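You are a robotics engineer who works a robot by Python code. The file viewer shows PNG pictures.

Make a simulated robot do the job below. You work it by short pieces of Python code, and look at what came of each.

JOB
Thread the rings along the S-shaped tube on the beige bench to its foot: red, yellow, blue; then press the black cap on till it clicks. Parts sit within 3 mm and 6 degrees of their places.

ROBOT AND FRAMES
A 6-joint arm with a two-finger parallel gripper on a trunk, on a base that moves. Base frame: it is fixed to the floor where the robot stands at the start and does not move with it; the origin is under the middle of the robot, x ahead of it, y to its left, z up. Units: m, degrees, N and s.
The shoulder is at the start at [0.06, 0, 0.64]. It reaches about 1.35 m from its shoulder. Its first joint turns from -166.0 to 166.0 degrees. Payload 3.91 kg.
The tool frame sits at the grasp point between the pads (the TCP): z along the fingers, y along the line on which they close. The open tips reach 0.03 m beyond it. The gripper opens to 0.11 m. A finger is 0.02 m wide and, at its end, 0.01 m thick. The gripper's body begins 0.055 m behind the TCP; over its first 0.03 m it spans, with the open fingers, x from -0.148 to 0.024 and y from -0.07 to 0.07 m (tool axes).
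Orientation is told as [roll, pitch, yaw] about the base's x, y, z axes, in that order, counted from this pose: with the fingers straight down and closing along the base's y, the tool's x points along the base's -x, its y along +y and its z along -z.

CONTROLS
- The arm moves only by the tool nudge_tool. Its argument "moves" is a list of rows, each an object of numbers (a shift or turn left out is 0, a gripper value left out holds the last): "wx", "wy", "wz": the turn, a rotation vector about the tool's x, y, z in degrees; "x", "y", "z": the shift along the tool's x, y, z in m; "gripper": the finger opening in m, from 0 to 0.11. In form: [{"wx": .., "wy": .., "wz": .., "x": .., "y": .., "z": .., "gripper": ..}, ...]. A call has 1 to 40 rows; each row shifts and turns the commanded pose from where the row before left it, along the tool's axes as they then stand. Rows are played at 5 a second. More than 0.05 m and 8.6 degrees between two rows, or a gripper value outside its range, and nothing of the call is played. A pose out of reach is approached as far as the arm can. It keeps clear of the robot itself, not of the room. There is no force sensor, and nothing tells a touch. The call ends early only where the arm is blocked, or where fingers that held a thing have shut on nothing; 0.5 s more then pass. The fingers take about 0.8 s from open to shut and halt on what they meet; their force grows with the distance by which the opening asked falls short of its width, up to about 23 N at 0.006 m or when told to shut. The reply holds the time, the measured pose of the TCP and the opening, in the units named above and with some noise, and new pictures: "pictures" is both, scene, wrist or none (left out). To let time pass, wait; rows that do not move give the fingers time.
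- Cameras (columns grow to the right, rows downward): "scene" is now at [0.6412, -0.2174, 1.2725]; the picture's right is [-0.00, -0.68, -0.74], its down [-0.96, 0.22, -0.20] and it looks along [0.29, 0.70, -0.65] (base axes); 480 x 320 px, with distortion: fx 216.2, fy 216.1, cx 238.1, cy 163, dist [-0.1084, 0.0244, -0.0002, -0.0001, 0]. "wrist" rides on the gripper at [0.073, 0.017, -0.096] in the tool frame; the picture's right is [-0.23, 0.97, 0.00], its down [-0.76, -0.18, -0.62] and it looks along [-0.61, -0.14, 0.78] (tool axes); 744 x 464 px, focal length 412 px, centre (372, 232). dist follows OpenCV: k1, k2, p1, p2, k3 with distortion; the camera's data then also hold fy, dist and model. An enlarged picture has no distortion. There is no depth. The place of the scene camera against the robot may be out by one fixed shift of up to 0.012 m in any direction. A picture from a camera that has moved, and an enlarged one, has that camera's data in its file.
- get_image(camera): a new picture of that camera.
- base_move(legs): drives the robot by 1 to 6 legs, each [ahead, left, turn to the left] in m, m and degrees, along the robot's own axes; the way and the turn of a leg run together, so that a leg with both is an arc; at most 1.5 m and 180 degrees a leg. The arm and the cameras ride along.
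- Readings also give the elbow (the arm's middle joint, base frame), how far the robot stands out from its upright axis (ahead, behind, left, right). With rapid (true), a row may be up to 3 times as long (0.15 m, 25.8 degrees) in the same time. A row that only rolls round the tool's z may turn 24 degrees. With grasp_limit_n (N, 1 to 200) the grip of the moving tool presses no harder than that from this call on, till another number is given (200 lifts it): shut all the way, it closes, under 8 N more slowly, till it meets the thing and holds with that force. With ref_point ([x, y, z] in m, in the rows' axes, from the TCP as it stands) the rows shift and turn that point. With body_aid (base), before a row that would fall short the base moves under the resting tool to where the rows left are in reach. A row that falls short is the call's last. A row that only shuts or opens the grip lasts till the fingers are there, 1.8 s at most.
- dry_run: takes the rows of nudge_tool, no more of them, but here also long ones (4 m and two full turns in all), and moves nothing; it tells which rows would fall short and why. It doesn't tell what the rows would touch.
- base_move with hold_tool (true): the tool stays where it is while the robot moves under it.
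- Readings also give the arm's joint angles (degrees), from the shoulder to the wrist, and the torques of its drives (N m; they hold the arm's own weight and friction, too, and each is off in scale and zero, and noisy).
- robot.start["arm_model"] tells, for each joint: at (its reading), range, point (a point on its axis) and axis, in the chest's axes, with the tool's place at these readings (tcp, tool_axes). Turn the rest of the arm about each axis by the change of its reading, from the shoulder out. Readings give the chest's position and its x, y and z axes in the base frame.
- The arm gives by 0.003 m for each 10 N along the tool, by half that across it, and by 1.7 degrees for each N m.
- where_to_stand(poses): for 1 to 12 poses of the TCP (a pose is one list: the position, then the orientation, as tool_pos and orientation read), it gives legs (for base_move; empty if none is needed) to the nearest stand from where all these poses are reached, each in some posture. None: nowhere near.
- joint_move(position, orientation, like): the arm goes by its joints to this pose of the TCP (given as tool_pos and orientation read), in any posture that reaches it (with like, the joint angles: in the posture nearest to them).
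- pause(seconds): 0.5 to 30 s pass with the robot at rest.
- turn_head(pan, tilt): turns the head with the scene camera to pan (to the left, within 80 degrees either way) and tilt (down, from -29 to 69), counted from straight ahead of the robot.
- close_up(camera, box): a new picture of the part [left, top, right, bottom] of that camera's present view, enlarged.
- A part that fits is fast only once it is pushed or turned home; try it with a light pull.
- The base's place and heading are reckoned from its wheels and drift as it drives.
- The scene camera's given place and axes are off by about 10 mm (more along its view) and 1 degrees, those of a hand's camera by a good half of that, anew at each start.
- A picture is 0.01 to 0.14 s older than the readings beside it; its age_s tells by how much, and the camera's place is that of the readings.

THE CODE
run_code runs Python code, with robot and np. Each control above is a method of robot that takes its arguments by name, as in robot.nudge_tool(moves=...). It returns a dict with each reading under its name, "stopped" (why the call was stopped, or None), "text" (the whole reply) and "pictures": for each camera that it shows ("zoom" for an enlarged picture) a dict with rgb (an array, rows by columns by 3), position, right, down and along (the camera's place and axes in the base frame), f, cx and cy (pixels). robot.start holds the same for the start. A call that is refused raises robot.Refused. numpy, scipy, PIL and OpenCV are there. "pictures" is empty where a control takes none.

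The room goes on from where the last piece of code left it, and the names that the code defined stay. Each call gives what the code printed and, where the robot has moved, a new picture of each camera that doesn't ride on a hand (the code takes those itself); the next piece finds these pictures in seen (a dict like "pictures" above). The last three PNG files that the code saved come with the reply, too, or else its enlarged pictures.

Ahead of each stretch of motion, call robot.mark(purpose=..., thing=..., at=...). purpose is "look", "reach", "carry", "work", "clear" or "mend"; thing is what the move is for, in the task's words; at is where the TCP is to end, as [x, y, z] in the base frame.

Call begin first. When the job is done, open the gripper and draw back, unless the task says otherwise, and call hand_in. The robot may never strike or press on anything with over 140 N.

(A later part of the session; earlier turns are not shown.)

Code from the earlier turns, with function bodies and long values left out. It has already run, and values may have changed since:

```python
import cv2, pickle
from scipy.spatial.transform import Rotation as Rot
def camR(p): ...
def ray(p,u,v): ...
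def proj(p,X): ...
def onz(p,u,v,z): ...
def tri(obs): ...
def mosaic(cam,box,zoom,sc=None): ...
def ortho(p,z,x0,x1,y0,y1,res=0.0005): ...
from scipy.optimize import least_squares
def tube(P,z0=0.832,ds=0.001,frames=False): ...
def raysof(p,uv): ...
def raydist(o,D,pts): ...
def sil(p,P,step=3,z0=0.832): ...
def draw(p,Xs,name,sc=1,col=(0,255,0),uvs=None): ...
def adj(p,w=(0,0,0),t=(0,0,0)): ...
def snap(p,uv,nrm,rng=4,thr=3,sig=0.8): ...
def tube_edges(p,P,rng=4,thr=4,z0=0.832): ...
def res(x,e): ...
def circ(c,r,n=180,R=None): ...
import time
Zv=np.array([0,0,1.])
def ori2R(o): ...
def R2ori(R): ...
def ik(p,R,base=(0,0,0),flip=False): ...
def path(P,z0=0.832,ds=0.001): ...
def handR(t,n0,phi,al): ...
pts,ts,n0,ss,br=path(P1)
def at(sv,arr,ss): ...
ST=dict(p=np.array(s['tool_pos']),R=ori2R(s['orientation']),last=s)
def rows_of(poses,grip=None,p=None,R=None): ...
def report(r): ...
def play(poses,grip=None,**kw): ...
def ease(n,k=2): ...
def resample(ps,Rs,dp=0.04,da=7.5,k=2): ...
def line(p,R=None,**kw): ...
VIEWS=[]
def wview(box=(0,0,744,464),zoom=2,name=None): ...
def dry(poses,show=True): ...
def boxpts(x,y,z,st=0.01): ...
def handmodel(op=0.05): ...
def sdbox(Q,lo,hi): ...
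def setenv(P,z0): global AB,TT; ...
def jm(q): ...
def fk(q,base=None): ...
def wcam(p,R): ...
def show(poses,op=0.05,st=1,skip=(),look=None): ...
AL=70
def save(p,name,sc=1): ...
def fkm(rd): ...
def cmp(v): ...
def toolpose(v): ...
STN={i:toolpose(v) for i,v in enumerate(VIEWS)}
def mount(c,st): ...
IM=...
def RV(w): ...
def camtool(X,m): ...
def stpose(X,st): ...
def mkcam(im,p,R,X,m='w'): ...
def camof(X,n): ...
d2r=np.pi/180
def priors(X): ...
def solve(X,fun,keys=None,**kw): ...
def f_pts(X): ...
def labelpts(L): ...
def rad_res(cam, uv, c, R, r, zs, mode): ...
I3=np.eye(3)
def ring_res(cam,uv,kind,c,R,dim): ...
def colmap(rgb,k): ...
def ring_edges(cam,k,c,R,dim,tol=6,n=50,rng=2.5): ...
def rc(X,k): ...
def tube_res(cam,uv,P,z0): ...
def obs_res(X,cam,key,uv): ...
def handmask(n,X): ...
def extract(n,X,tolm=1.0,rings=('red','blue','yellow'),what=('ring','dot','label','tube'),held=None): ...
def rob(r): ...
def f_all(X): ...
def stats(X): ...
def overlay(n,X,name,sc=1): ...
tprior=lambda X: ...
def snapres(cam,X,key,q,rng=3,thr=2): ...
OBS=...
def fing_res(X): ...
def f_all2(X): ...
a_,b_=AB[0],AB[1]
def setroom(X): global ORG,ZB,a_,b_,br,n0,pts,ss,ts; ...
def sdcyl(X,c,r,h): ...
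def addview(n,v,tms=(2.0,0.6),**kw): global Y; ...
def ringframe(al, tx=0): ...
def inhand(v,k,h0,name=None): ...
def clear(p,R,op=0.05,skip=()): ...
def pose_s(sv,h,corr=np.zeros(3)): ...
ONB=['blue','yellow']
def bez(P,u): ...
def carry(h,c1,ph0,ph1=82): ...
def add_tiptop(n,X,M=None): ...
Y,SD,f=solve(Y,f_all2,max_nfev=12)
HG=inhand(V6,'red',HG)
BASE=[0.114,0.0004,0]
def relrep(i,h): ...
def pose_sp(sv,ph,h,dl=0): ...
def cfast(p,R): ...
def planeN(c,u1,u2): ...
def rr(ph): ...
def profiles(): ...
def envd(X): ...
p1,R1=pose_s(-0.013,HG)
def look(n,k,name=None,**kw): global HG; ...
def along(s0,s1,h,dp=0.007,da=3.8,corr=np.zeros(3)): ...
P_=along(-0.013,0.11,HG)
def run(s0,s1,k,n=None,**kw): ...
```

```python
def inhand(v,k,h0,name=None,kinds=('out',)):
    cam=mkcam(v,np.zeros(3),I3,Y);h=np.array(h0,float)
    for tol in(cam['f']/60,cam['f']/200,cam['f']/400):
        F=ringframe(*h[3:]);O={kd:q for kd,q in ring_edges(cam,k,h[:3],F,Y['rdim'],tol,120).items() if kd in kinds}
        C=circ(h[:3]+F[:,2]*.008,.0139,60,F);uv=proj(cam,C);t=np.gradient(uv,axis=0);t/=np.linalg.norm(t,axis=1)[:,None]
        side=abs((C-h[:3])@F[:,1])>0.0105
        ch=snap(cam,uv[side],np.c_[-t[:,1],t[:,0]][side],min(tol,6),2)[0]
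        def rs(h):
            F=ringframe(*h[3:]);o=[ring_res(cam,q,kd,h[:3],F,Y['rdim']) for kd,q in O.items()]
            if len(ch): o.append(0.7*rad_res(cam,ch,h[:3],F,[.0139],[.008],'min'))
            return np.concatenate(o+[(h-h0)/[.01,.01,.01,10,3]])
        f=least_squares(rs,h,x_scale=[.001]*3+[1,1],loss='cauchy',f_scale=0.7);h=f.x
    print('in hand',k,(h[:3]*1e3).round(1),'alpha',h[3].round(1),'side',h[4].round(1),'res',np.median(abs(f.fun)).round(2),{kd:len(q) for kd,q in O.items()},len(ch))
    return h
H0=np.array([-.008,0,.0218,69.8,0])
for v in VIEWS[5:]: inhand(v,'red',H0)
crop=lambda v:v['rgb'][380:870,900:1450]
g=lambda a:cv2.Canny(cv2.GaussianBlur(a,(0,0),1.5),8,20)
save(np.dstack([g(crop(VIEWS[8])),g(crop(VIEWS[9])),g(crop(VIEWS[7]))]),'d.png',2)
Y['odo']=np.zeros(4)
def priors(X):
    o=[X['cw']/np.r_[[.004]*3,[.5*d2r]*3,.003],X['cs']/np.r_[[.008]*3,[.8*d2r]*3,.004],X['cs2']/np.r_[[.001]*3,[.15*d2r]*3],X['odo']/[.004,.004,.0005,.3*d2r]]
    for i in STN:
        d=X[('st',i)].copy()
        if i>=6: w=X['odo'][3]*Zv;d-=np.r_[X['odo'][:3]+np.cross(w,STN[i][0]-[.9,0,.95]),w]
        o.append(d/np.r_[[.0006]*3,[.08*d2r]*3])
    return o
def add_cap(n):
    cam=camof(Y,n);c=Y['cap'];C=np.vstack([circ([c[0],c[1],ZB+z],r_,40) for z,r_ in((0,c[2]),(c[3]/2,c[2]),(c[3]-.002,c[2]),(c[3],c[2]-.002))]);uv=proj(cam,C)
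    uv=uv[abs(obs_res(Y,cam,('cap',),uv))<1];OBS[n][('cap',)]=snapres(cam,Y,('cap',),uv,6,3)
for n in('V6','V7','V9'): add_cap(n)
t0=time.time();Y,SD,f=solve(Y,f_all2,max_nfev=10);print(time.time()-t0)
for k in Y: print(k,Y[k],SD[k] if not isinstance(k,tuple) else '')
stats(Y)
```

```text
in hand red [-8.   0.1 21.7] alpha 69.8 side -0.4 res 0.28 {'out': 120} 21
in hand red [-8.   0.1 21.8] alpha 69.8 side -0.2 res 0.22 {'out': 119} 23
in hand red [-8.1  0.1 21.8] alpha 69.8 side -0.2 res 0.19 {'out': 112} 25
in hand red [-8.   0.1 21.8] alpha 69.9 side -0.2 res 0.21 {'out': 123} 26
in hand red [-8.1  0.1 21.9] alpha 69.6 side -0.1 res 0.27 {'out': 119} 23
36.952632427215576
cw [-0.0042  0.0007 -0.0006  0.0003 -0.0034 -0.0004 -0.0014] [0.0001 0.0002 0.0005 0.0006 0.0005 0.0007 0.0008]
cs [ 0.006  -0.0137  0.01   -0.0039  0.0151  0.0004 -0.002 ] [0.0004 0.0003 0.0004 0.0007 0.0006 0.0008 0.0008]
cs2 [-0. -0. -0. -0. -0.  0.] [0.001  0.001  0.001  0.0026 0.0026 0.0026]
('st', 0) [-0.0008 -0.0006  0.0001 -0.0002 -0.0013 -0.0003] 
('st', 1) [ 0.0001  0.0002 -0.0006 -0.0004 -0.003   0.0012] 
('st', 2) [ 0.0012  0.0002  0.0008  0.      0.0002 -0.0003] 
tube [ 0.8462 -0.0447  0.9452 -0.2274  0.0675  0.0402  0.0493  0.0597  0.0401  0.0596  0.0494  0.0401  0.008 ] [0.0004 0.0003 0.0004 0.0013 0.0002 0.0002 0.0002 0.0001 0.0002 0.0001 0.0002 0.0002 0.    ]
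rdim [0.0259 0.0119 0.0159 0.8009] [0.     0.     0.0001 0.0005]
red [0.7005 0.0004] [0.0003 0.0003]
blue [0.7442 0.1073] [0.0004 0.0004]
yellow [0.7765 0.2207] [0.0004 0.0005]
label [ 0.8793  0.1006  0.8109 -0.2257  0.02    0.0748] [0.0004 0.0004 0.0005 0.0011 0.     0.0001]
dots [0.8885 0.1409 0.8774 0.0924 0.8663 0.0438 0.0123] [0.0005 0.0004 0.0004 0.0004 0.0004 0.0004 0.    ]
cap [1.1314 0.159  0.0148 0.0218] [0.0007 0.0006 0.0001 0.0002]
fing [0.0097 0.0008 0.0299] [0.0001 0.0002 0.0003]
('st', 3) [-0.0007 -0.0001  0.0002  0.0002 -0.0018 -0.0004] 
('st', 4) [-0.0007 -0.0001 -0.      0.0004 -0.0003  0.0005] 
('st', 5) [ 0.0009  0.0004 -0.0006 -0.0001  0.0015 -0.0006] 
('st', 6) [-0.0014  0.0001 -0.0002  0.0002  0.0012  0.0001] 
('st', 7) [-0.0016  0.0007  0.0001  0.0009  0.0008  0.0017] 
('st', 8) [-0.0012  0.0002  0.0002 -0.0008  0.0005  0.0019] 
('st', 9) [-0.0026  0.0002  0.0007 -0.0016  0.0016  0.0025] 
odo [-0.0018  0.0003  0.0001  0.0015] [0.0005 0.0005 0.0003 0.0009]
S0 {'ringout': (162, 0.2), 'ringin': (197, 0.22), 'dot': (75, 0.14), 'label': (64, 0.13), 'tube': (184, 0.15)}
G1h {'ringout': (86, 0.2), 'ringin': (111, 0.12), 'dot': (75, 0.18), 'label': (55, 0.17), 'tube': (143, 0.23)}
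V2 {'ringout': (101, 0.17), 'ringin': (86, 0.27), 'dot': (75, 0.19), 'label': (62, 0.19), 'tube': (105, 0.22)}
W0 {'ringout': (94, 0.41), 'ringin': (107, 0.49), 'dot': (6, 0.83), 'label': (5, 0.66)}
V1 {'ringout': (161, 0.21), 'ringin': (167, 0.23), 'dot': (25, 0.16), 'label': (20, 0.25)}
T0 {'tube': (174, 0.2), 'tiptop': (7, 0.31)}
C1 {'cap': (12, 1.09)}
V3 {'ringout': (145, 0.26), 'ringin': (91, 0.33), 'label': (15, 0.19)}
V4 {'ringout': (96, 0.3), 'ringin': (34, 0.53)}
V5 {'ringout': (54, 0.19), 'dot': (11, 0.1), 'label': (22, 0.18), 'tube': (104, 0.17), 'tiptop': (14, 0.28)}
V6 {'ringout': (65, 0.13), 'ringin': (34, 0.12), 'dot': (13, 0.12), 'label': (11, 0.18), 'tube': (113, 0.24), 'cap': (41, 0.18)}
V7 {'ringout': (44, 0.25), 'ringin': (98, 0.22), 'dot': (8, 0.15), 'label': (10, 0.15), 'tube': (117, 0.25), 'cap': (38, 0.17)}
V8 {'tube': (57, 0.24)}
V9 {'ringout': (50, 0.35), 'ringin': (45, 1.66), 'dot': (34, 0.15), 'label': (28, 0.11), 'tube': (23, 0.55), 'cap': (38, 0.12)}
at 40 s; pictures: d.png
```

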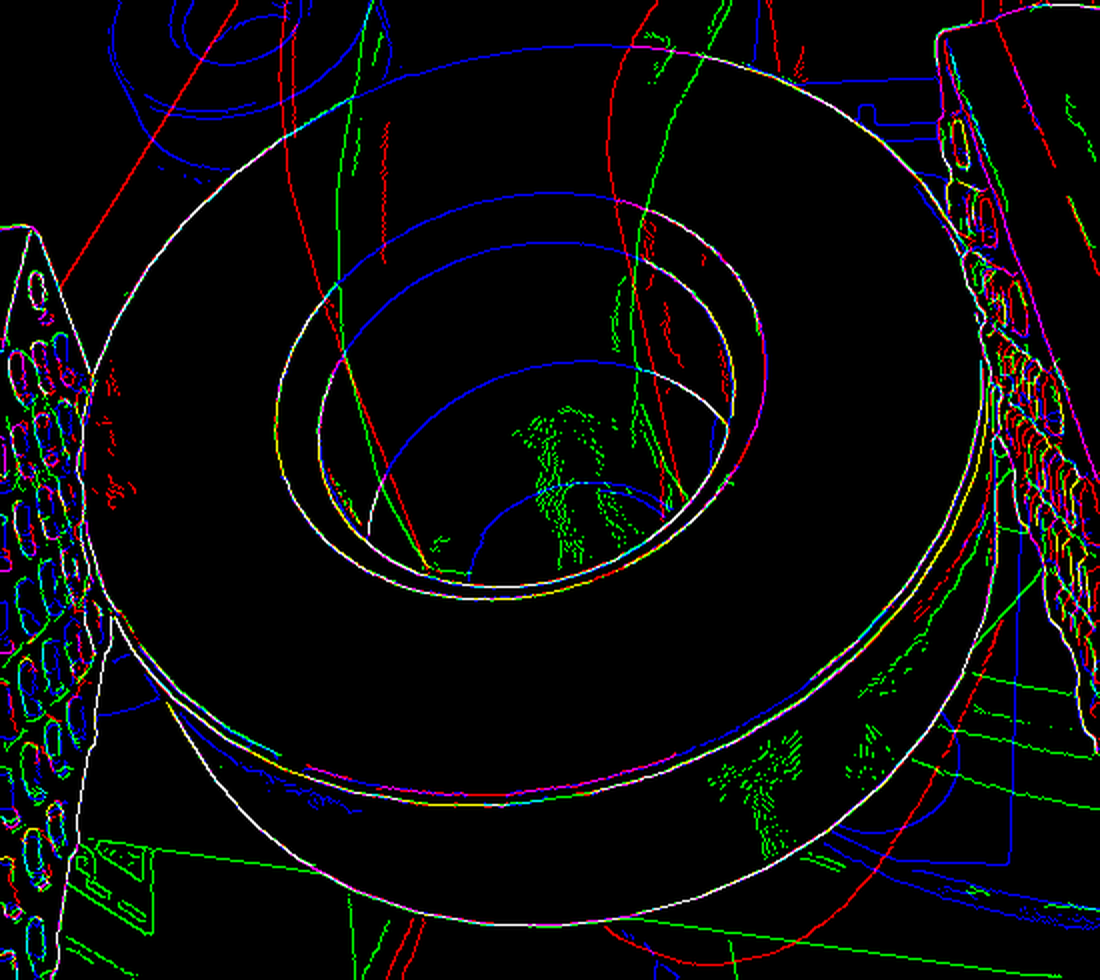

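```python
setroom(Y);HG=inhand(VIEWS[7],'red',H0)
for i in(7,8,9):
    p,R=stpose(Y,i);c=VIEWS[i]['cmd'];print(i,((p-c[0])*1e3).round(1),Rot.from_matrix(R@c[1].T).as_rotvec(degrees=True).round(2))
p,R=relrep(9,HG);dd=(p-ST['p'])*0.6;print(dd)
assert np.linalg.norm(dd)<0.002
ST['p']=ST['p']+dd
run(0.27,0.405,'red','V10',da=4.0);
```

```text
in hand red [-8.5  0.  22.6] alpha 69.8 side -0.2 res 0.18 {'out': 112} 25
7 [ 0.2  0.  -0.3] [-0.02  0.14 -0.09]
8 [-0.3  0.5 -0.2] [ 0.15 -0.11 -0.18]
9 [-1.4  0.9  1.5] [-0.21 -0.08 -0.19]
true-cmd mm [-1.4  0.9  1.5] deg [-0.21 -0.08 -0.19] | s 0.273 ring off axis (a,b,z) mm [-1.1 -0.9  1.1] tilt 6.0
[-0.0008  0.0006  0.0009]
rows 32
every row is in reach
t 46.4 stopped None pos [0.9016 0.0709 0.9644] ori [5.8, -14.9, 129.4] grip 0.0507
   err mm [ 1.2  0.6 -0.3] deg [-0.03 -0.37  0.08] q [-3.2, 17.8, 0.0, 79.6, 8.5, 96.1, -127.1] tau [-1.17, -41.98, 1.43, -19.23, 0.11, 0.06, 0.17]
in hand red [-8.6  0.  22.7] alpha 69.7 side -0.2 res 0.2 {'out': 105} 20
V10 pose corr mm [-1.6 -0.3  0.4] deg [-0.09  0.08  0.13] sd [0.1 0.1 0.1] {('ring', 'blue', 'out'): 35, ('ring', 'blue', 'in'): 50, ('ring', 'yellow', 'out'): 29, ('dot', 1): 25, ('label', 0): 15, ('label', 1): 8, ('label', 2): 9, ('tube',): 17}
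true-cmd mm [-0.   0.8  0.7] deg [-0.16 -0.25  0.15] | s 0.405 ring off axis (a,b,z) mm [0.3 0.4 0.6] tilt 5.4
at 46 s; pictures: scene, o1.png
```

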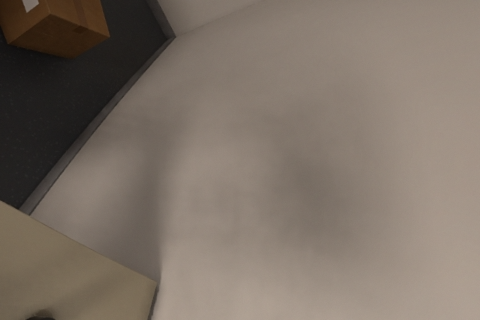

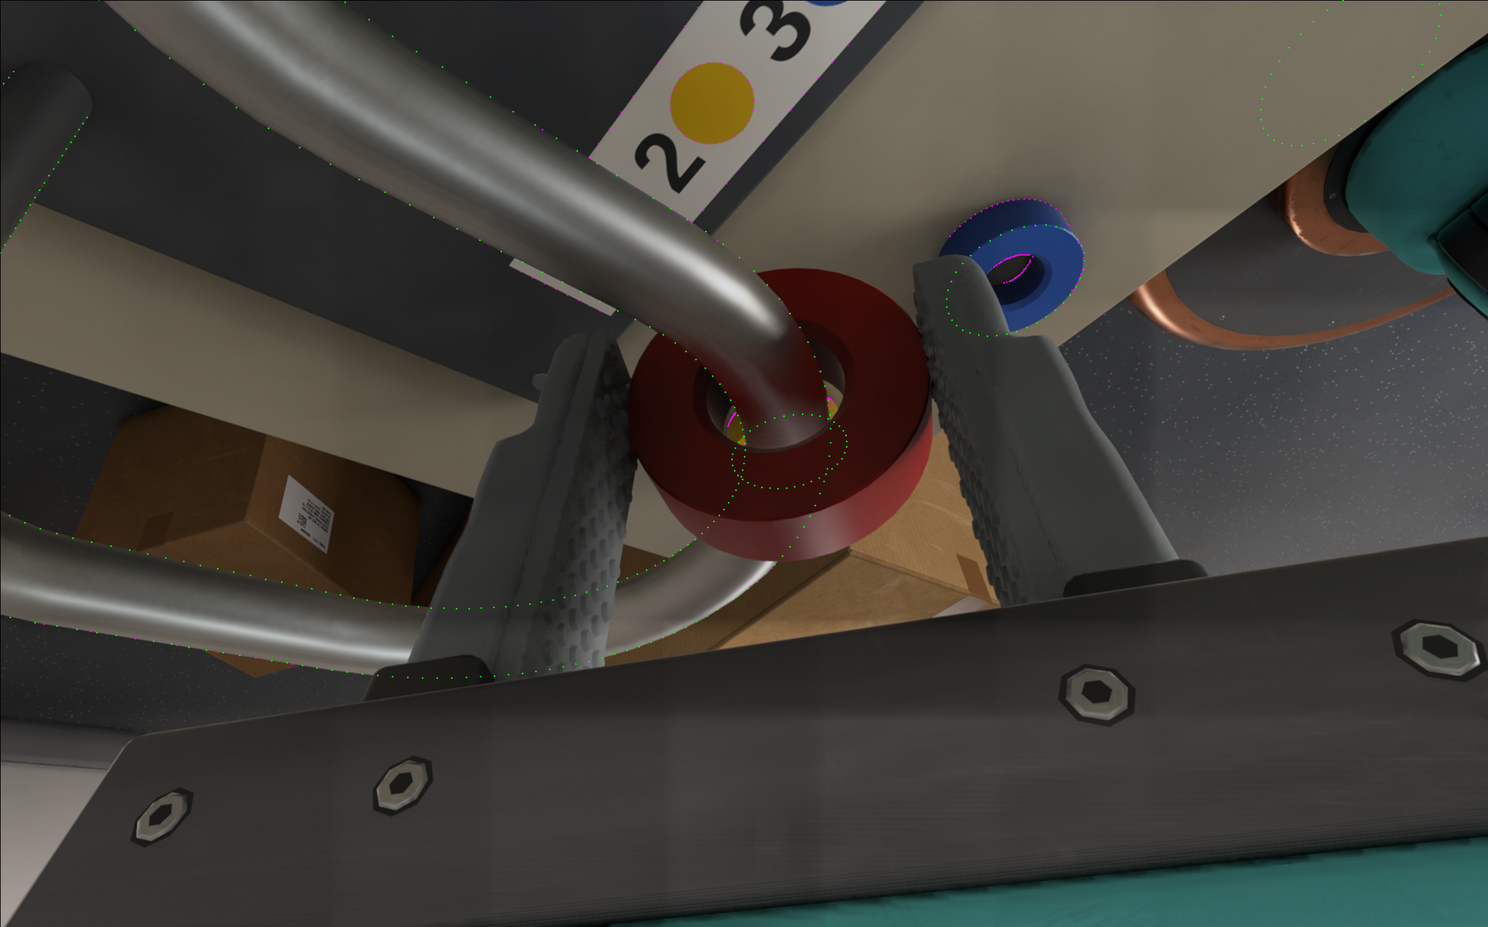

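```python
run(0.405,0.565,'red','V11',da=4.2);
```

```text
rows 42
Traceback (most recent call last):
  File "code38", line 1, in <module>
    run(0.405,0.565,'red','V11',da=4.2);
    ~~~^^^^^^^^^^^^^^^^^^^^^^^^^^^^^^^^
  File "code35", line 3, in run
    P_=along(s0,s1,HG,**kw);print('rows',len(P_));assert len(P_)<=40
                                                         ^^^^^^^^^^^
AssertionError
at 46 s; pictures: none, as the robot has not moved
```

```python
run(0.405,0.565,'red','V11',da=4.5,dp=0.008);
```

```text
rows 39
every row is in reach
t 55.2 stopped None pos [0.9486 0.1927 0.9543] ori [-54.1, -12.2, 3.2] grip 0.0507
   err mm [ 2.8  0.5 -2.1] deg [-0.17  0.06 -0.08] q [-25.8, 23.1, 0.0, 81.1, -52.9, 92.7, 34.7] tau [-0.55, -48.07, 1.04, -19.01, -1.38, 0.07, 0.38]
in hand red [-8.4  0.1 22.7] alpha 69.6 side -0.1 res 0.19 {'out': 106} 25
V11 pose corr mm [-1.4 -0.1  0.7] deg [-0.05  0.11  0.04] sd [0.3 0.1 0.1] {('tube',): 96}
true-cmd mm [ 1.6  1.2 -0.7] deg [-0.24  0.19 -0.04] | s 0.566 ring off axis (a,b,z) mm [-0.   1.4 -0.8] tilt 0.2
at 55 s; pictures: scene, o1.png
```

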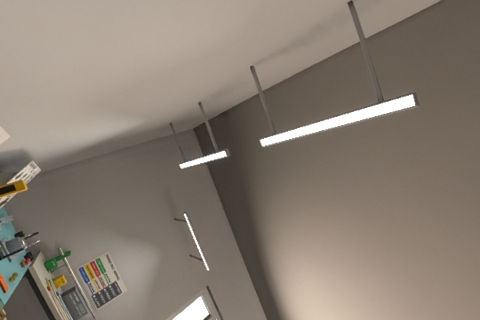

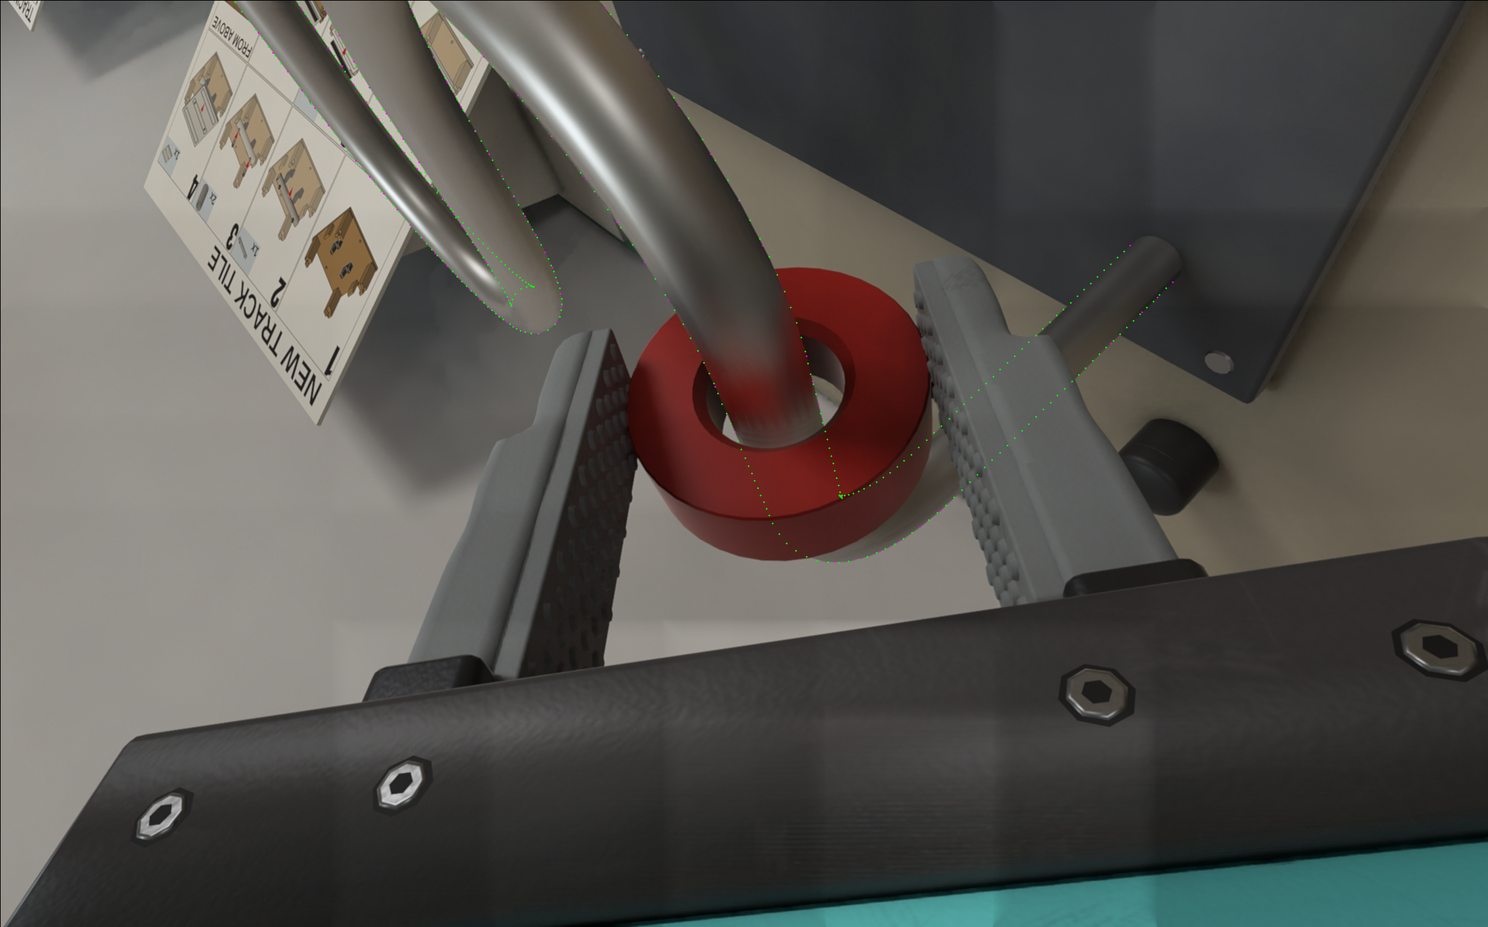

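```python
SYNC=[np.array([-0.8,0.6,0.9])*1e-3]
def sync(g=0.6):
    p,R=stpose(Y,len(VIEWS)-1);dd=(p-ST['p'])*g;assert np.linalg.norm(dd)<0.003,dd
    ST['p']=ST['p']+dd;ST['R']=RV(Rot.from_matrix(R@ST['R'].T).as_rotvec()*g*0.5)@ST['R'];SYNC.append(dd)
sync()
run(0.565,0.715,'red','V12',da=3.9,dp=0.009);
G=mosaic('scene',[0,0,480,320],2);save(G,'G.png');print(br,clear(ST['p'],ST['R'],0.051)[:4])
```

```text
rows 38
every row is in reach
t 63.3 stopped None pos [1.0375 0.1739 0.8738] ori [-0.4, 69.7, 87.1] grip 0.0507
   err mm [ 1.3 -1.1  0.8] deg [-0.06 -0.14 -0.04] q [-22.8, 38.4, 0.0, 69.4, -61.8, 105.6, -63.1] tau [-1.32, -59.52, 1.35, -18.96, -1.23, 0.3, 0.41]
in hand red [-8.3  0.1 22.6] alpha 69.2 side 0.3 res 0.29 {'out': 113} 26
V12 pose corr mm [-2.5 -0.7  0.7] deg [-0.01  0.07  0.01] sd [0.  0.2 0.2] {('dot', 1): 25, ('dot', 2): 25, ('label', 0): 6, ('label', 2): 24, ('tube',): 10}
true-cmd mm [-0.5 -1.6  1.3] deg [-0.06 -0.08  0.05] | s 0.713 ring off axis (a,b,z) mm [-0.1 -1.5  0. ] tilt 0.5
[0, np.float64(0.027313572726903018), np.float64(0.09043959018485934), np.float64(0.13969840592430768), np.float64(0.3273376051024038), np.float64(0.36738954022300147), np.float64(0.554773795052451), np.float64(0.6042023970688728), np.float64(0.6671242251010305), np.float64(0.7613008930052496)] [(17.4, 'finger', 'tube'), (26.0, 'head', 'bench'), (30.9, 'neck', 'bench'), (42.4, 'finger', 'plate')]
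at 63 s; pictures: scene, o1.png, G.png
```

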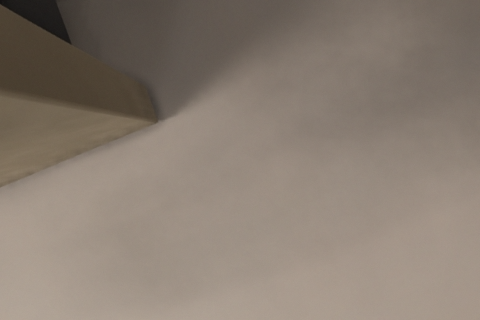

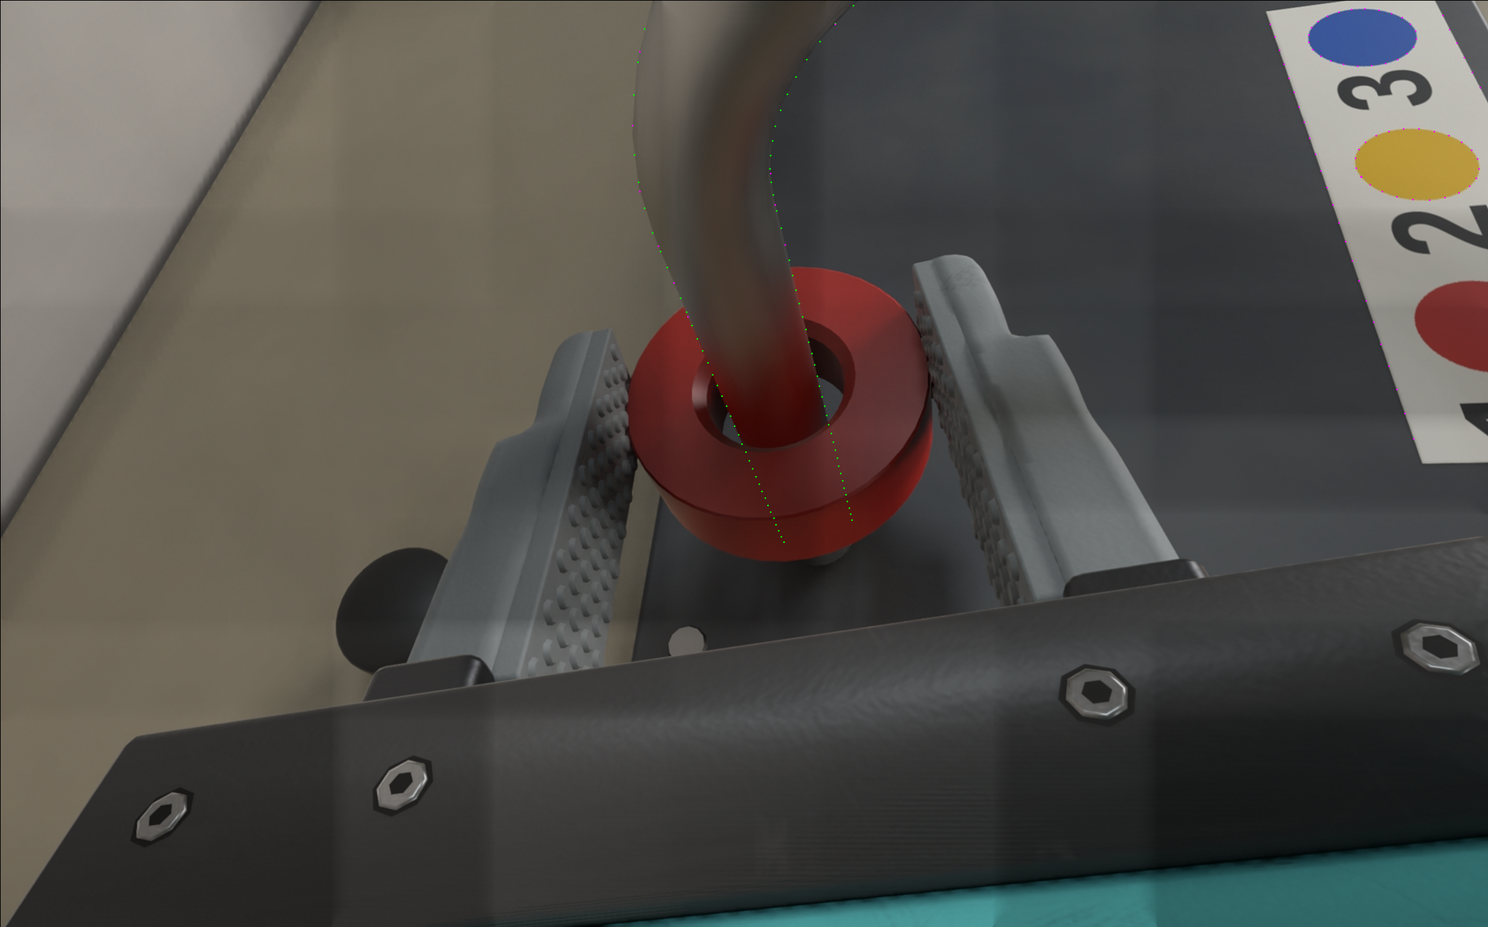

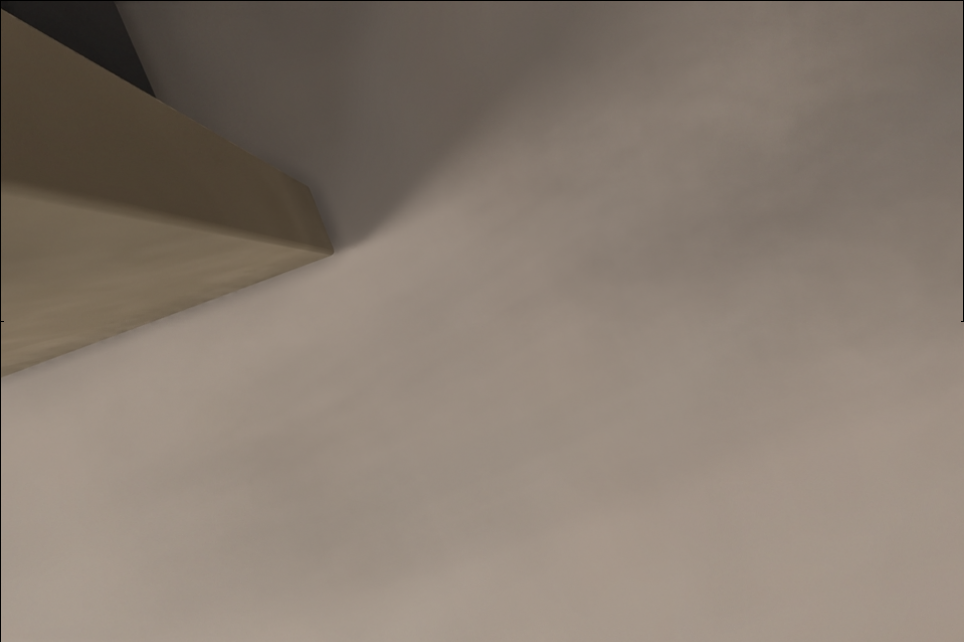

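```python
def dense_tube(n,held,s0=0,s1=1,thr=2.0,rng=5):
    global Y
    cam=camof(Y,n);M=handmask(n,Y);i=IM[n][1];p,R=stpose(Y,i)
    if held is not None:
        F=R@ringframe(*held[3:]);c=p+R@held[:3]
        cv2.fillConvexPoly(M,cv2.convexHull(proj(cam,np.vstack([circ(c+F[:,2]*z,.0265,40,F) for z in(-.008,.008)])).astype(np.int32)),1)
    c,l,r_,s_=sil(cam,Y['tube'],2,Y['label'][2]);k=(s_>=s0)&(s_<=s1)&((c-cam['position'])@cam['along']>0.03);E=[]
    for Xs in(l[k],r_[k]):
        uv=proj(cam,Xs);t=np.gradient(uv,axis=0);t/=np.linalg.norm(t,axis=1)[:,None]+1e-9
        q=snap(cam,uv,np.c_[-t[:,1],t[:,0]],rng,thr,1.2)[0];E.append(q[M[q[:,1].round().astype(int),q[:,0].round().astype(int)]==0])
    O=OBS[n];O[('tube',)]=np.vstack(E)
    Y,sd,f=solve(Y,lambda X:[rob(obs_res(X,camof(X,n),k,uv)) for k,uv in O.items()]+[X[('st',i)]/np.r_[[.003]*3,[.2*d2r]*3]],[('st',i)])
    print('tube pts',len(O[('tube',)]),'res',np.median(abs(obs_res(Y,camof(Y,n),('tube',),O[('tube',)]))).round(2),'sd',(sd[('st',i)][:3]*1e3).round(2))
dense_tube('V12',HG,0.6,0.72);relrep(12,HG);sync(1.0)
run(0.715,br[9]-0.0084,'red','V13',dp=0.006);dense_tube('V13',HG,0.6,0.76);p,R=relrep(13,HG);print('ring bottom above plate mm',((p+R@HG[:3])[2]-0.008-Y['label'][2])*1e3)
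```

```text
tube pts 37 res 0.3 sd [0.02 0.13 0.14]
true-cmd mm [-0.5 -1.5  1.2] deg [-0.06 -0.06  0.06] | s 0.713 ring off axis (a,b,z) mm [-0.1 -1.5  0. ] tilt 0.5
rows 9
every row is in reach
t 65.4 stopped None pos [1.0391 0.174  0.8347] ori [-0.3, 69.4, 86.3] grip 0.0507
   err mm [ 2.8 -0.7 -0.4] deg [-0.16 -0.1  -0.39] q [-22.7, 40.0, 0.0, 70.9, -60.4, 104.8, -59.9] tau [-1.14, -60.94, 1.25, -18.51, -1.24, 0.31, 0.35]
in hand red [-8.2  0.1 22.4] alpha 69.4 side 0.0 res 0.28 {'out': 103} 26
V13 pose corr mm [0. 0. 0.] deg [0. 0. 0.] sd [3. 3. 3.] {}
true-cmd mm [ 2.9 -0.  -0.2] deg [-0.11 -0.12 -0.39] | s 0.753 ring off axis (a,b,z) mm [ 2.8  0.7 -0. ] tilt 0.1
numpy/_core/fromnumeric.py:3860: RuntimeWarning: Mean of empty slice.
  return _methods._mean(a, axis=axis, dtype=dtype,
numpy/_core/_methods.py:144: RuntimeWarning: invalid value encountered in scalar divide
  ret = ret.dtype.type(ret / rcount)
tube pts 0 res nan sd [3. 3. 3.]
true-cmd mm [ 2.9 -0.  -0.2] deg [-0.11 -0.12 -0.39] | s 0.753 ring off axis (a,b,z) mm [ 2.8  0.7 -0. ] tilt 0.1
ring bottom above plate mm 0.3906593094954447
at 65 s; pictures: scene, o1.png
```

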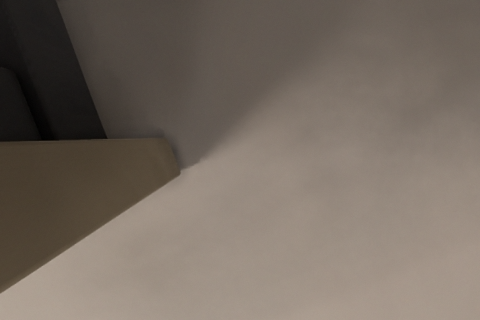

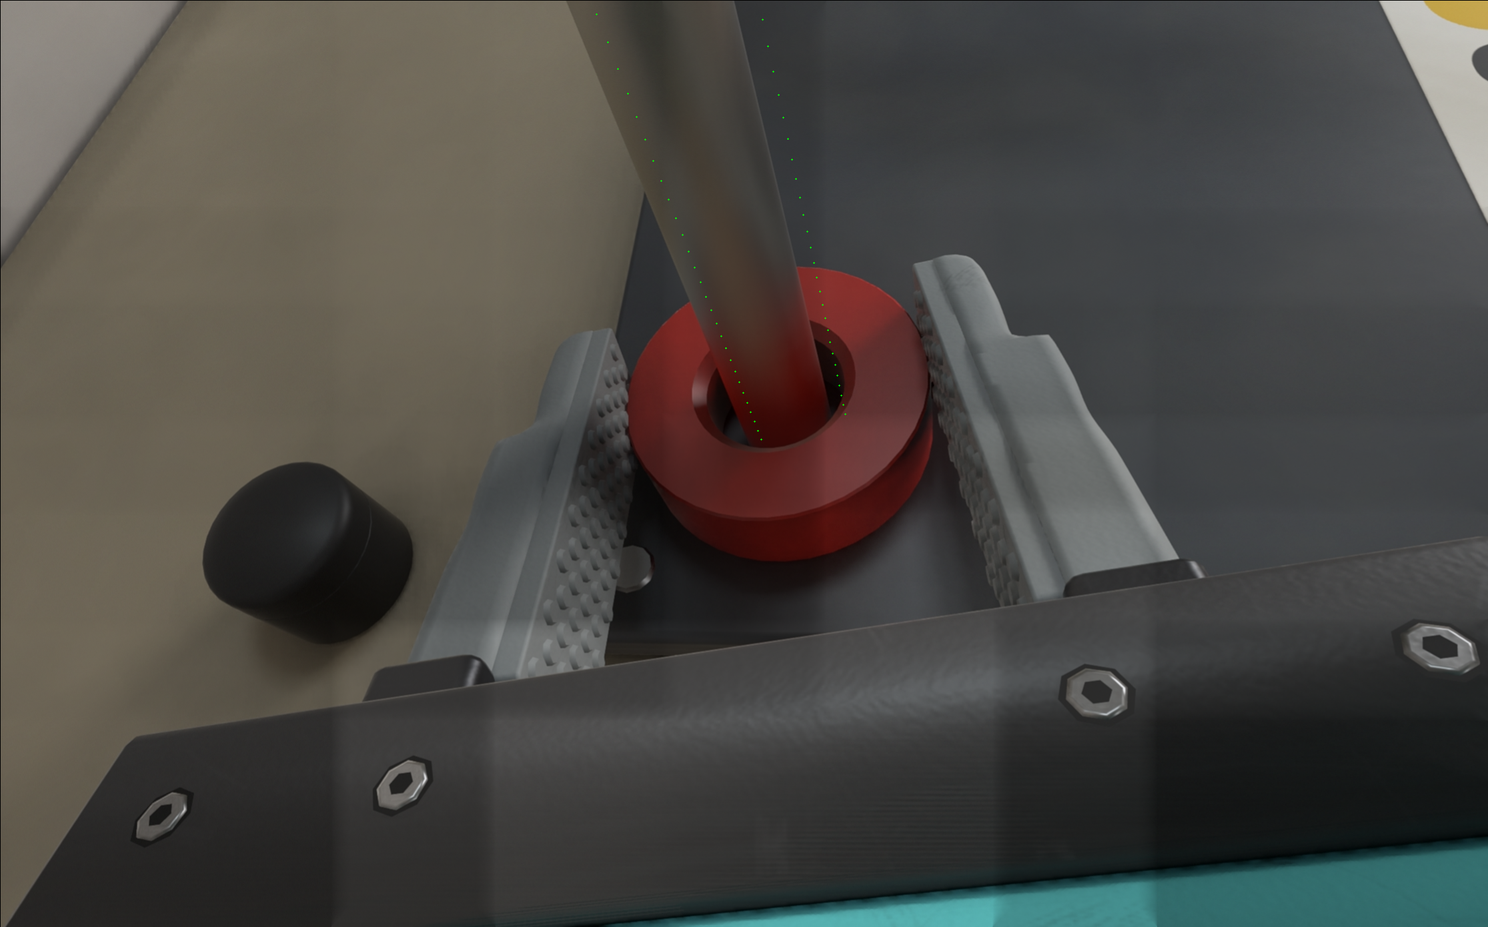

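```python
def addview(n,v,tms=(2.0,0.6),init=None,**kw):
    global Y
    i=[j for j,w in enumerate(VIEWS) if w is v][0];STN[i]=toolpose(v);IM[n]=(v,i,'w')
    d0=np.r_[(Y['odo'][:3]+(v['cmd'][0]-STN[i][0]))/2,0,0.001,0.001] if init is None else init
    Y[('st',i)]=d0.copy()
    for tm in tms:
        O=extract(n,Y,tm,**kw)
        Y,sd,f=solve(Y,lambda X:[rob(obs_res(X,camof(X,n),k,uv)/(tm*1.5)) for k,uv in O.items()]+[(X[('st',i)]-d0)/np.r_[[.002]*3,[.15*d2r]*3]],[('st',i)])
    OBS[n]=O;print(n,'pose corr mm',(Y[('st',i)][:3]*1e3).round(1),'deg',np.degrees(Y[('st',i)][3:]).round(2),'sd',(sd[('st',i)][:3]*1e3).round(1),{k:len(q) for k,q in O.items()})
    return i
addview('V13',VIEWS[13],tms=(3,2,1),init=Y[('st',12)],rings=(),held='red')
dense_tube('V13',HG,0.6,0.745,rng=8);relrep(13,HG)
for it in range(2): add_cap('V13');dense_tube('V13',HG,0.6,0.745)
p,R=relrep(13,HG);print('ring bottom above plate mm',((p+R@HG[:3])[2]-0.008-Y['label'][2])*1e3);overlay('V13',Y,'o1.png');
```

```text
V13 pose corr mm [-2.1  0.2  0.1] deg [-0.01  0.08  0.01] sd [1.1 1.3 1.1] {('dot', 1): 5, ('label', 2): 10}
tube pts 40 res 0.23 sd [0.05 0.13 0.24]
true-cmd mm [ 0.5 -0.  -0.4] deg [-0.17 -0.05 -0.35] | s 0.753 ring off axis (a,b,z) mm [ 0.4  0.1 -0. ] tilt 0.1
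tube pts 41 res 0.25 sd [0.02 0.06 0.07]
tube pts 41 res 0.22 sd [0.02 0.06 0.07]
true-cmd mm [ 0.4  0.1 -0.5] deg [-0.13 -0.03 -0.28] | s 0.753 ring off axis (a,b,z) mm [ 0.3  0.2 -0. ] tilt 0.1
ring bottom above plate mm 0.16133629738779298
at 65 s; pictures: o1.png
```

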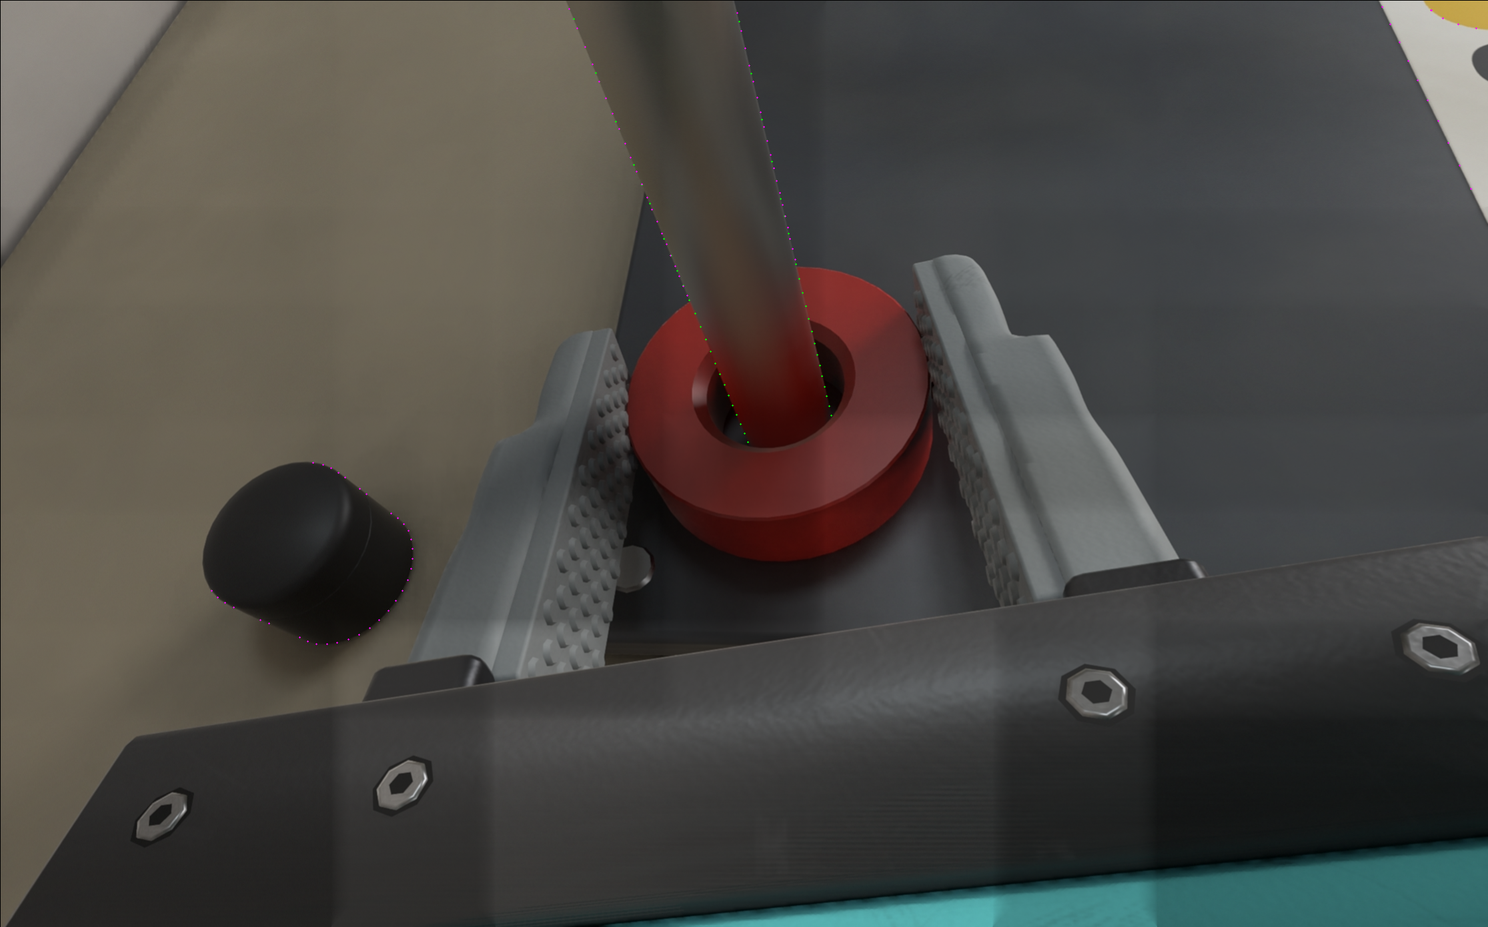

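```python
STACK=1
_envd=envd
def envd(X):
    d=_envd(X)
    if STACK: d['stack']=sdcyl(X,pts[-1],.026,.010+.016*STACK)
    return d
def allpts(op):
    H_=handmodel(op);return np.vstack([X_[::2] if r_==0 else X_ for X_,r_ in H_.values()]),np.concatenate([np.full(len(X_[::2] if r_==0 else X_),r_) for X_,r_ in H_.values()])
def transit(p0,R0,d0,p1,R1,d1,op,want=45,extra=None):
    # smooth joint-space curve that leaves along d0 and arrives along -d1
    q0,qa,qb,q1=[ik(p,R,BASE)[0] for p,R in((p0,R0),(p0+d0,R0),(p1+d1,R1),(p1,R1))]
    Xh,Rh=allpts(op)
    if extra is not None: Xh=np.vstack([Xh,extra]);Rh=np.r_[Rh,np.zeros(len(extra))]
    uu=np.linspace(0,1,31)
    def cl(L):
        X_=np.stack([Xh@R.T+p for p,R in L]);return 1e3*np.min([(d-Rh).min(1) for d in envd(X_).values()],0)
    c0,c1=cl([(p0,R0),(p1,R1)]);need=np.minimum(want,np.minimum(c0+uu*200,c1+(1-uu)*200))
    def curve(x,uu): return bez([q0,qa,x[:6],x[6:],qb,q1],uu)
    def rs(x):
        Q=curve(x,uu);L=[fk(q) for q in Q];P=np.array([p for p,R in L]);ro=Rot.from_matrix([R for p,R in L])
        return np.r_[np.maximum(need-cl(L),0)*1.0,np.diff(P,axis=0).ravel()*300,(ro[1:]*ro[:-1].inv()).as_rotvec(degrees=True).ravel()*0.8,np.diff(Q,axis=0).ravel()*0.4,np.maximum(6-jm(Q),0)*2,np.maximum(18-Q[:,4],0)*2]
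    x=least_squares(rs,np.r_[qa*2/3+qb/3,qa/3+qb*2/3],max_nfev=25,diff_step=1e-3).x
    L=[fk(q) for q in curve(x,np.linspace(0,1,120))];return [p for p,R in L],[R for p,R in L]
off=np.array([-0.0075,0,0.021])
def pickpose(k,ph):
    Rg=handR(-Zv,a_,ph,AL)[0];pg=rc(Y,k)-Rg@off;return pg,Rg,pg+np.array([0,0,0.028])-0.012*Rg[:,2]
def plan_to_pick(k,ph):
    pg,Rg,pre=pickpose(k,ph);back=-ST['R'][:,2]*0.03+[0,0,0.008]
    ps,Rs=transit(ST['p']+back,ST['R'],back*1.3,pre,Rg,(pre-pg)*0.8,0.07)
    return pg,Rg,resample([ST['p']]+ps,[ST['R']]+Rs,dp=0.025,da=8.2,k=2)
pg,Rg,P_=plan_to_pick('yellow',138);show(P_,0.07);print(len(P_),ik(pg,Rg,BASE).round(0),clear(pg,Rg,0.068)[:6])
dry(P_[::2]+[P_[-1],(pg,Rg)]);
```

```text
0 [1.037 0.182 0.84 ] [-23.  40.  70. -60. 105. -61.] jm 10.0 [(8.9, 'finger', 'plate'), (8.9, 'finger', 'stack')] 
1 [1.037 0.196 0.849] [-24.  41.  68. -60. 106. -61.] jm 9.0 [(12.0, 'finger', 'stack'), (18.1, 'finger', 'plate')] 
2 [1.032 0.216 0.86 ] [-25.  41.  66. -58. 108. -60.] jm 7.0 [(22.6, 'finger', 'stack'), (26.8, 'finger', 'plate')] 
3 [1.016 0.234 0.867] [-26.  40.  65. -52. 110. -54.] jm 5.0 [(31.0, 'finger', 'plate'), (32.3, 'finger', 'stack')] 
4 [0.999 0.247 0.875] [-26.  39.  65. -46. 110. -47.] jm 5.0 [(40.2, 'finger', 'tube'), (41.4, 'finger', 'plate')] 
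5 [0.983 0.256 0.883] [-26.  37.  66. -41. 109. -39.] jm 6.0 [(46.4, 'finger', 'bench'), (50.2, 'finger', 'tube')] 
6 [0.967 0.263 0.892] [-26.  35.  67. -36. 109. -32.] jm 6.0 [(51.9, 'finger', 'bench'), (63.1, 'finger', 'tube')] 
7 [0.951 0.268 0.9  ] [-26.  33.  68. -31. 107. -25.] jm 8.0 [(58.2, 'finger', 'bench'), (59.2, 'finger', 'tube')] 
8 [0.936 0.271 0.909] [-26.  31.  70. -26. 105. -18.] jm 10.0 [(51.3, 'finger', 'tube'), (65.1, 'finger', 'bench')] 
9 [0.921 0.273 0.917] [-26.  28.  72. -22. 103. -11.] jm 12.0 [(44.2, 'finger', 'tube'), (70.0, 'body', 'tube')] 
10 [0.906 0.273 0.924] [-25.  26.  74. -18. 100.  -4.] jm 15.0 [(41.2, 'finger', 'tube'), (67.3, 'body', 'tube')] 
11 [0.891 0.273 0.93 ] [-25.  23.  77. -14.  97.   3.] jm 18.0 [(42.8, 'finger', 'tube'), (65.8, 'body', 'tube')] 
12 [0.876 0.271 0.935] [-24.  20.  79. -10.  93.   9.] jm 22.0 [(45.3, 'finger', 'tube'), (62.6, 'body', 'tube')] 
13 [0.861 0.27  0.939] [-23.  18.  82.  -6.  90.  15.] jm 25.0 [(48.7, 'finger', 'tube'), (60.8, 'body', 'tube')] 
14 [0.847 0.269 0.942] [-23.  15.  85.  -3.  86.  20.] jm 29.0 [(56.3, 'finger', 'tube'), (61.8, 'body', 'tube')] 
15 [0.832 0.267 0.944] [-22.  13.  89.   1.  82.  25.] jm 33.0 [(63.3, 'head', 'tube'), (65.8, 'body', 'tube')] 
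16 [0.818 0.266 0.945] [-21.  10.  92.   5.  77.  30.] jm 38.0 [(56.8, 'head', 'tube'), (73.8, 'body', 'tube')] 
17 [0.805 0.265 0.946] [-20.   7.  95.   9.  73.  34.] jm 42.0 [(51.1, 'head', 'tube'), (85.7, 'body', 'tube')] 
18 [0.792 0.264 0.946] [-19.   5.  99.  14.  68.  38.] jm 47.0 [(52.9, 'head', 'tube'), (87.5, 'finger', 'yellow')] 
19 [0.779 0.264 0.945] [-19.   3. 102.  18.  64.  42.] jm 45.0 [(62.7, 'head', 'tube'), (83.4, 'finger', 'yellow')] 
20 [0.768 0.263 0.943] [-18.   0. 105.  23.  60.  45.] jm 42.0 [(72.5, 'head', 'tube'), (79.2, 'finger', 'yellow')] 
21 [0.757 0.262 0.942] [-17.  -2. 109.  28.  55.  47.] jm 38.0 [(76.3, 'finger', 'yellow'), (80.8, 'head', 'tube')] 
22 [0.748 0.26  0.94 ] [-16.  -4. 112.  33.  51.  49.] jm 35.0 [(75.7, 'finger', 'yellow'), (87.0, 'head', 'tube')] 
23 [0.74  0.258 0.937] [-16.  -5. 115.  39.  47.  50.] jm 32.0 [(76.6, 'finger', 'yellow'), (83.7, 'finger', 'bench')] 
24 [0.734 0.255 0.934] [-15.  -7. 118.  46.  43.  51.] jm 29.0 [(78.1, 'finger', 'yellow'), (80.3, 'finger', 'bench')] 
25 [0.729 0.251 0.93 ] [-15.  -8. 121.  53.  39.  52.] jm 26.0 [(75.2, 'head', 'bench'), (77.1, 'finger', 'bench')] 
26 [0.725 0.246 0.925] [-14.  -9. 124.  60.  35.  51.] jm 23.0 [(69.6, 'head', 'bench'), (73.9, 'finger', 'bench')] 
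27 [0.722 0.241 0.92 ] [-14. -10. 126.  68.  32.  51.] jm 21.0 [(69.4, 'head', 'bench'), (70.6, 'finger', 'bench')] 
28 [0.721 0.234 0.913] [-14. -11. 129.  77.  29.  49.] jm 18.0 [(66.8, 'finger', 'bench'), (67.6, 'head', 'bench')] 
29 [0.722 0.227 0.906] [-14. -11. 131.  86.  26.  48.] jm 16.0 [(62.4, 'finger', 'bench'), (63.2, 'head', 'bench')] 
30 [0.723 0.221 0.897] [-14. -11. 133.  96.  24.  45.] jm 14.0 [(55.6, 'head', 'bench'), (57.7, 'finger', 'bench')] 
31 [0.726 0.215 0.888] [-14. -11. 134. 107.  23.  42.] jm 13.0 [(46.3, 'head', 'bench'), (50.3, 'neck', 'bench')] 
32 [0.731 0.21  0.879] [-14. -10. 135. 119.  22.  39.] jm 12.0 [(39.9, 'head', 'bench'), (43.9, 'neck', 'bench')] 
33 [0.739 0.207 0.869] [-15.  -9. 136. 131.  21.  35.] jm 11.0 [(33.8, 'finger', 'yellow'), (34.9, 'head', 'bench')] 
34 [0.747 0.206 0.861] [-15.  -8. 136. 140.  22.  31.] jm 11.0 [(26.3, 'finger', 'yellow'), (30.7, 'head', 'bench')] 
35 [0.752 0.207 0.855] [-16.  -7. 136. 145.  22.  29.] jm 11.0 [(20.8, 'finger', 'yellow'), (26.8, 'head', 'bench')] 
36 [[-16.  -4. 137. 151.  26.  22.]] [(2.4, 'body', 'blue'), (2.5, 'finger', 'bench'), (8.0, 'finger', 'yellow'), (14.4, 'neck', 'bench'), (14.6, 'body2', 'blue'), (15.5, 'head', 'bench')]
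every row is in reach
at 65 s; pictures: scene
```

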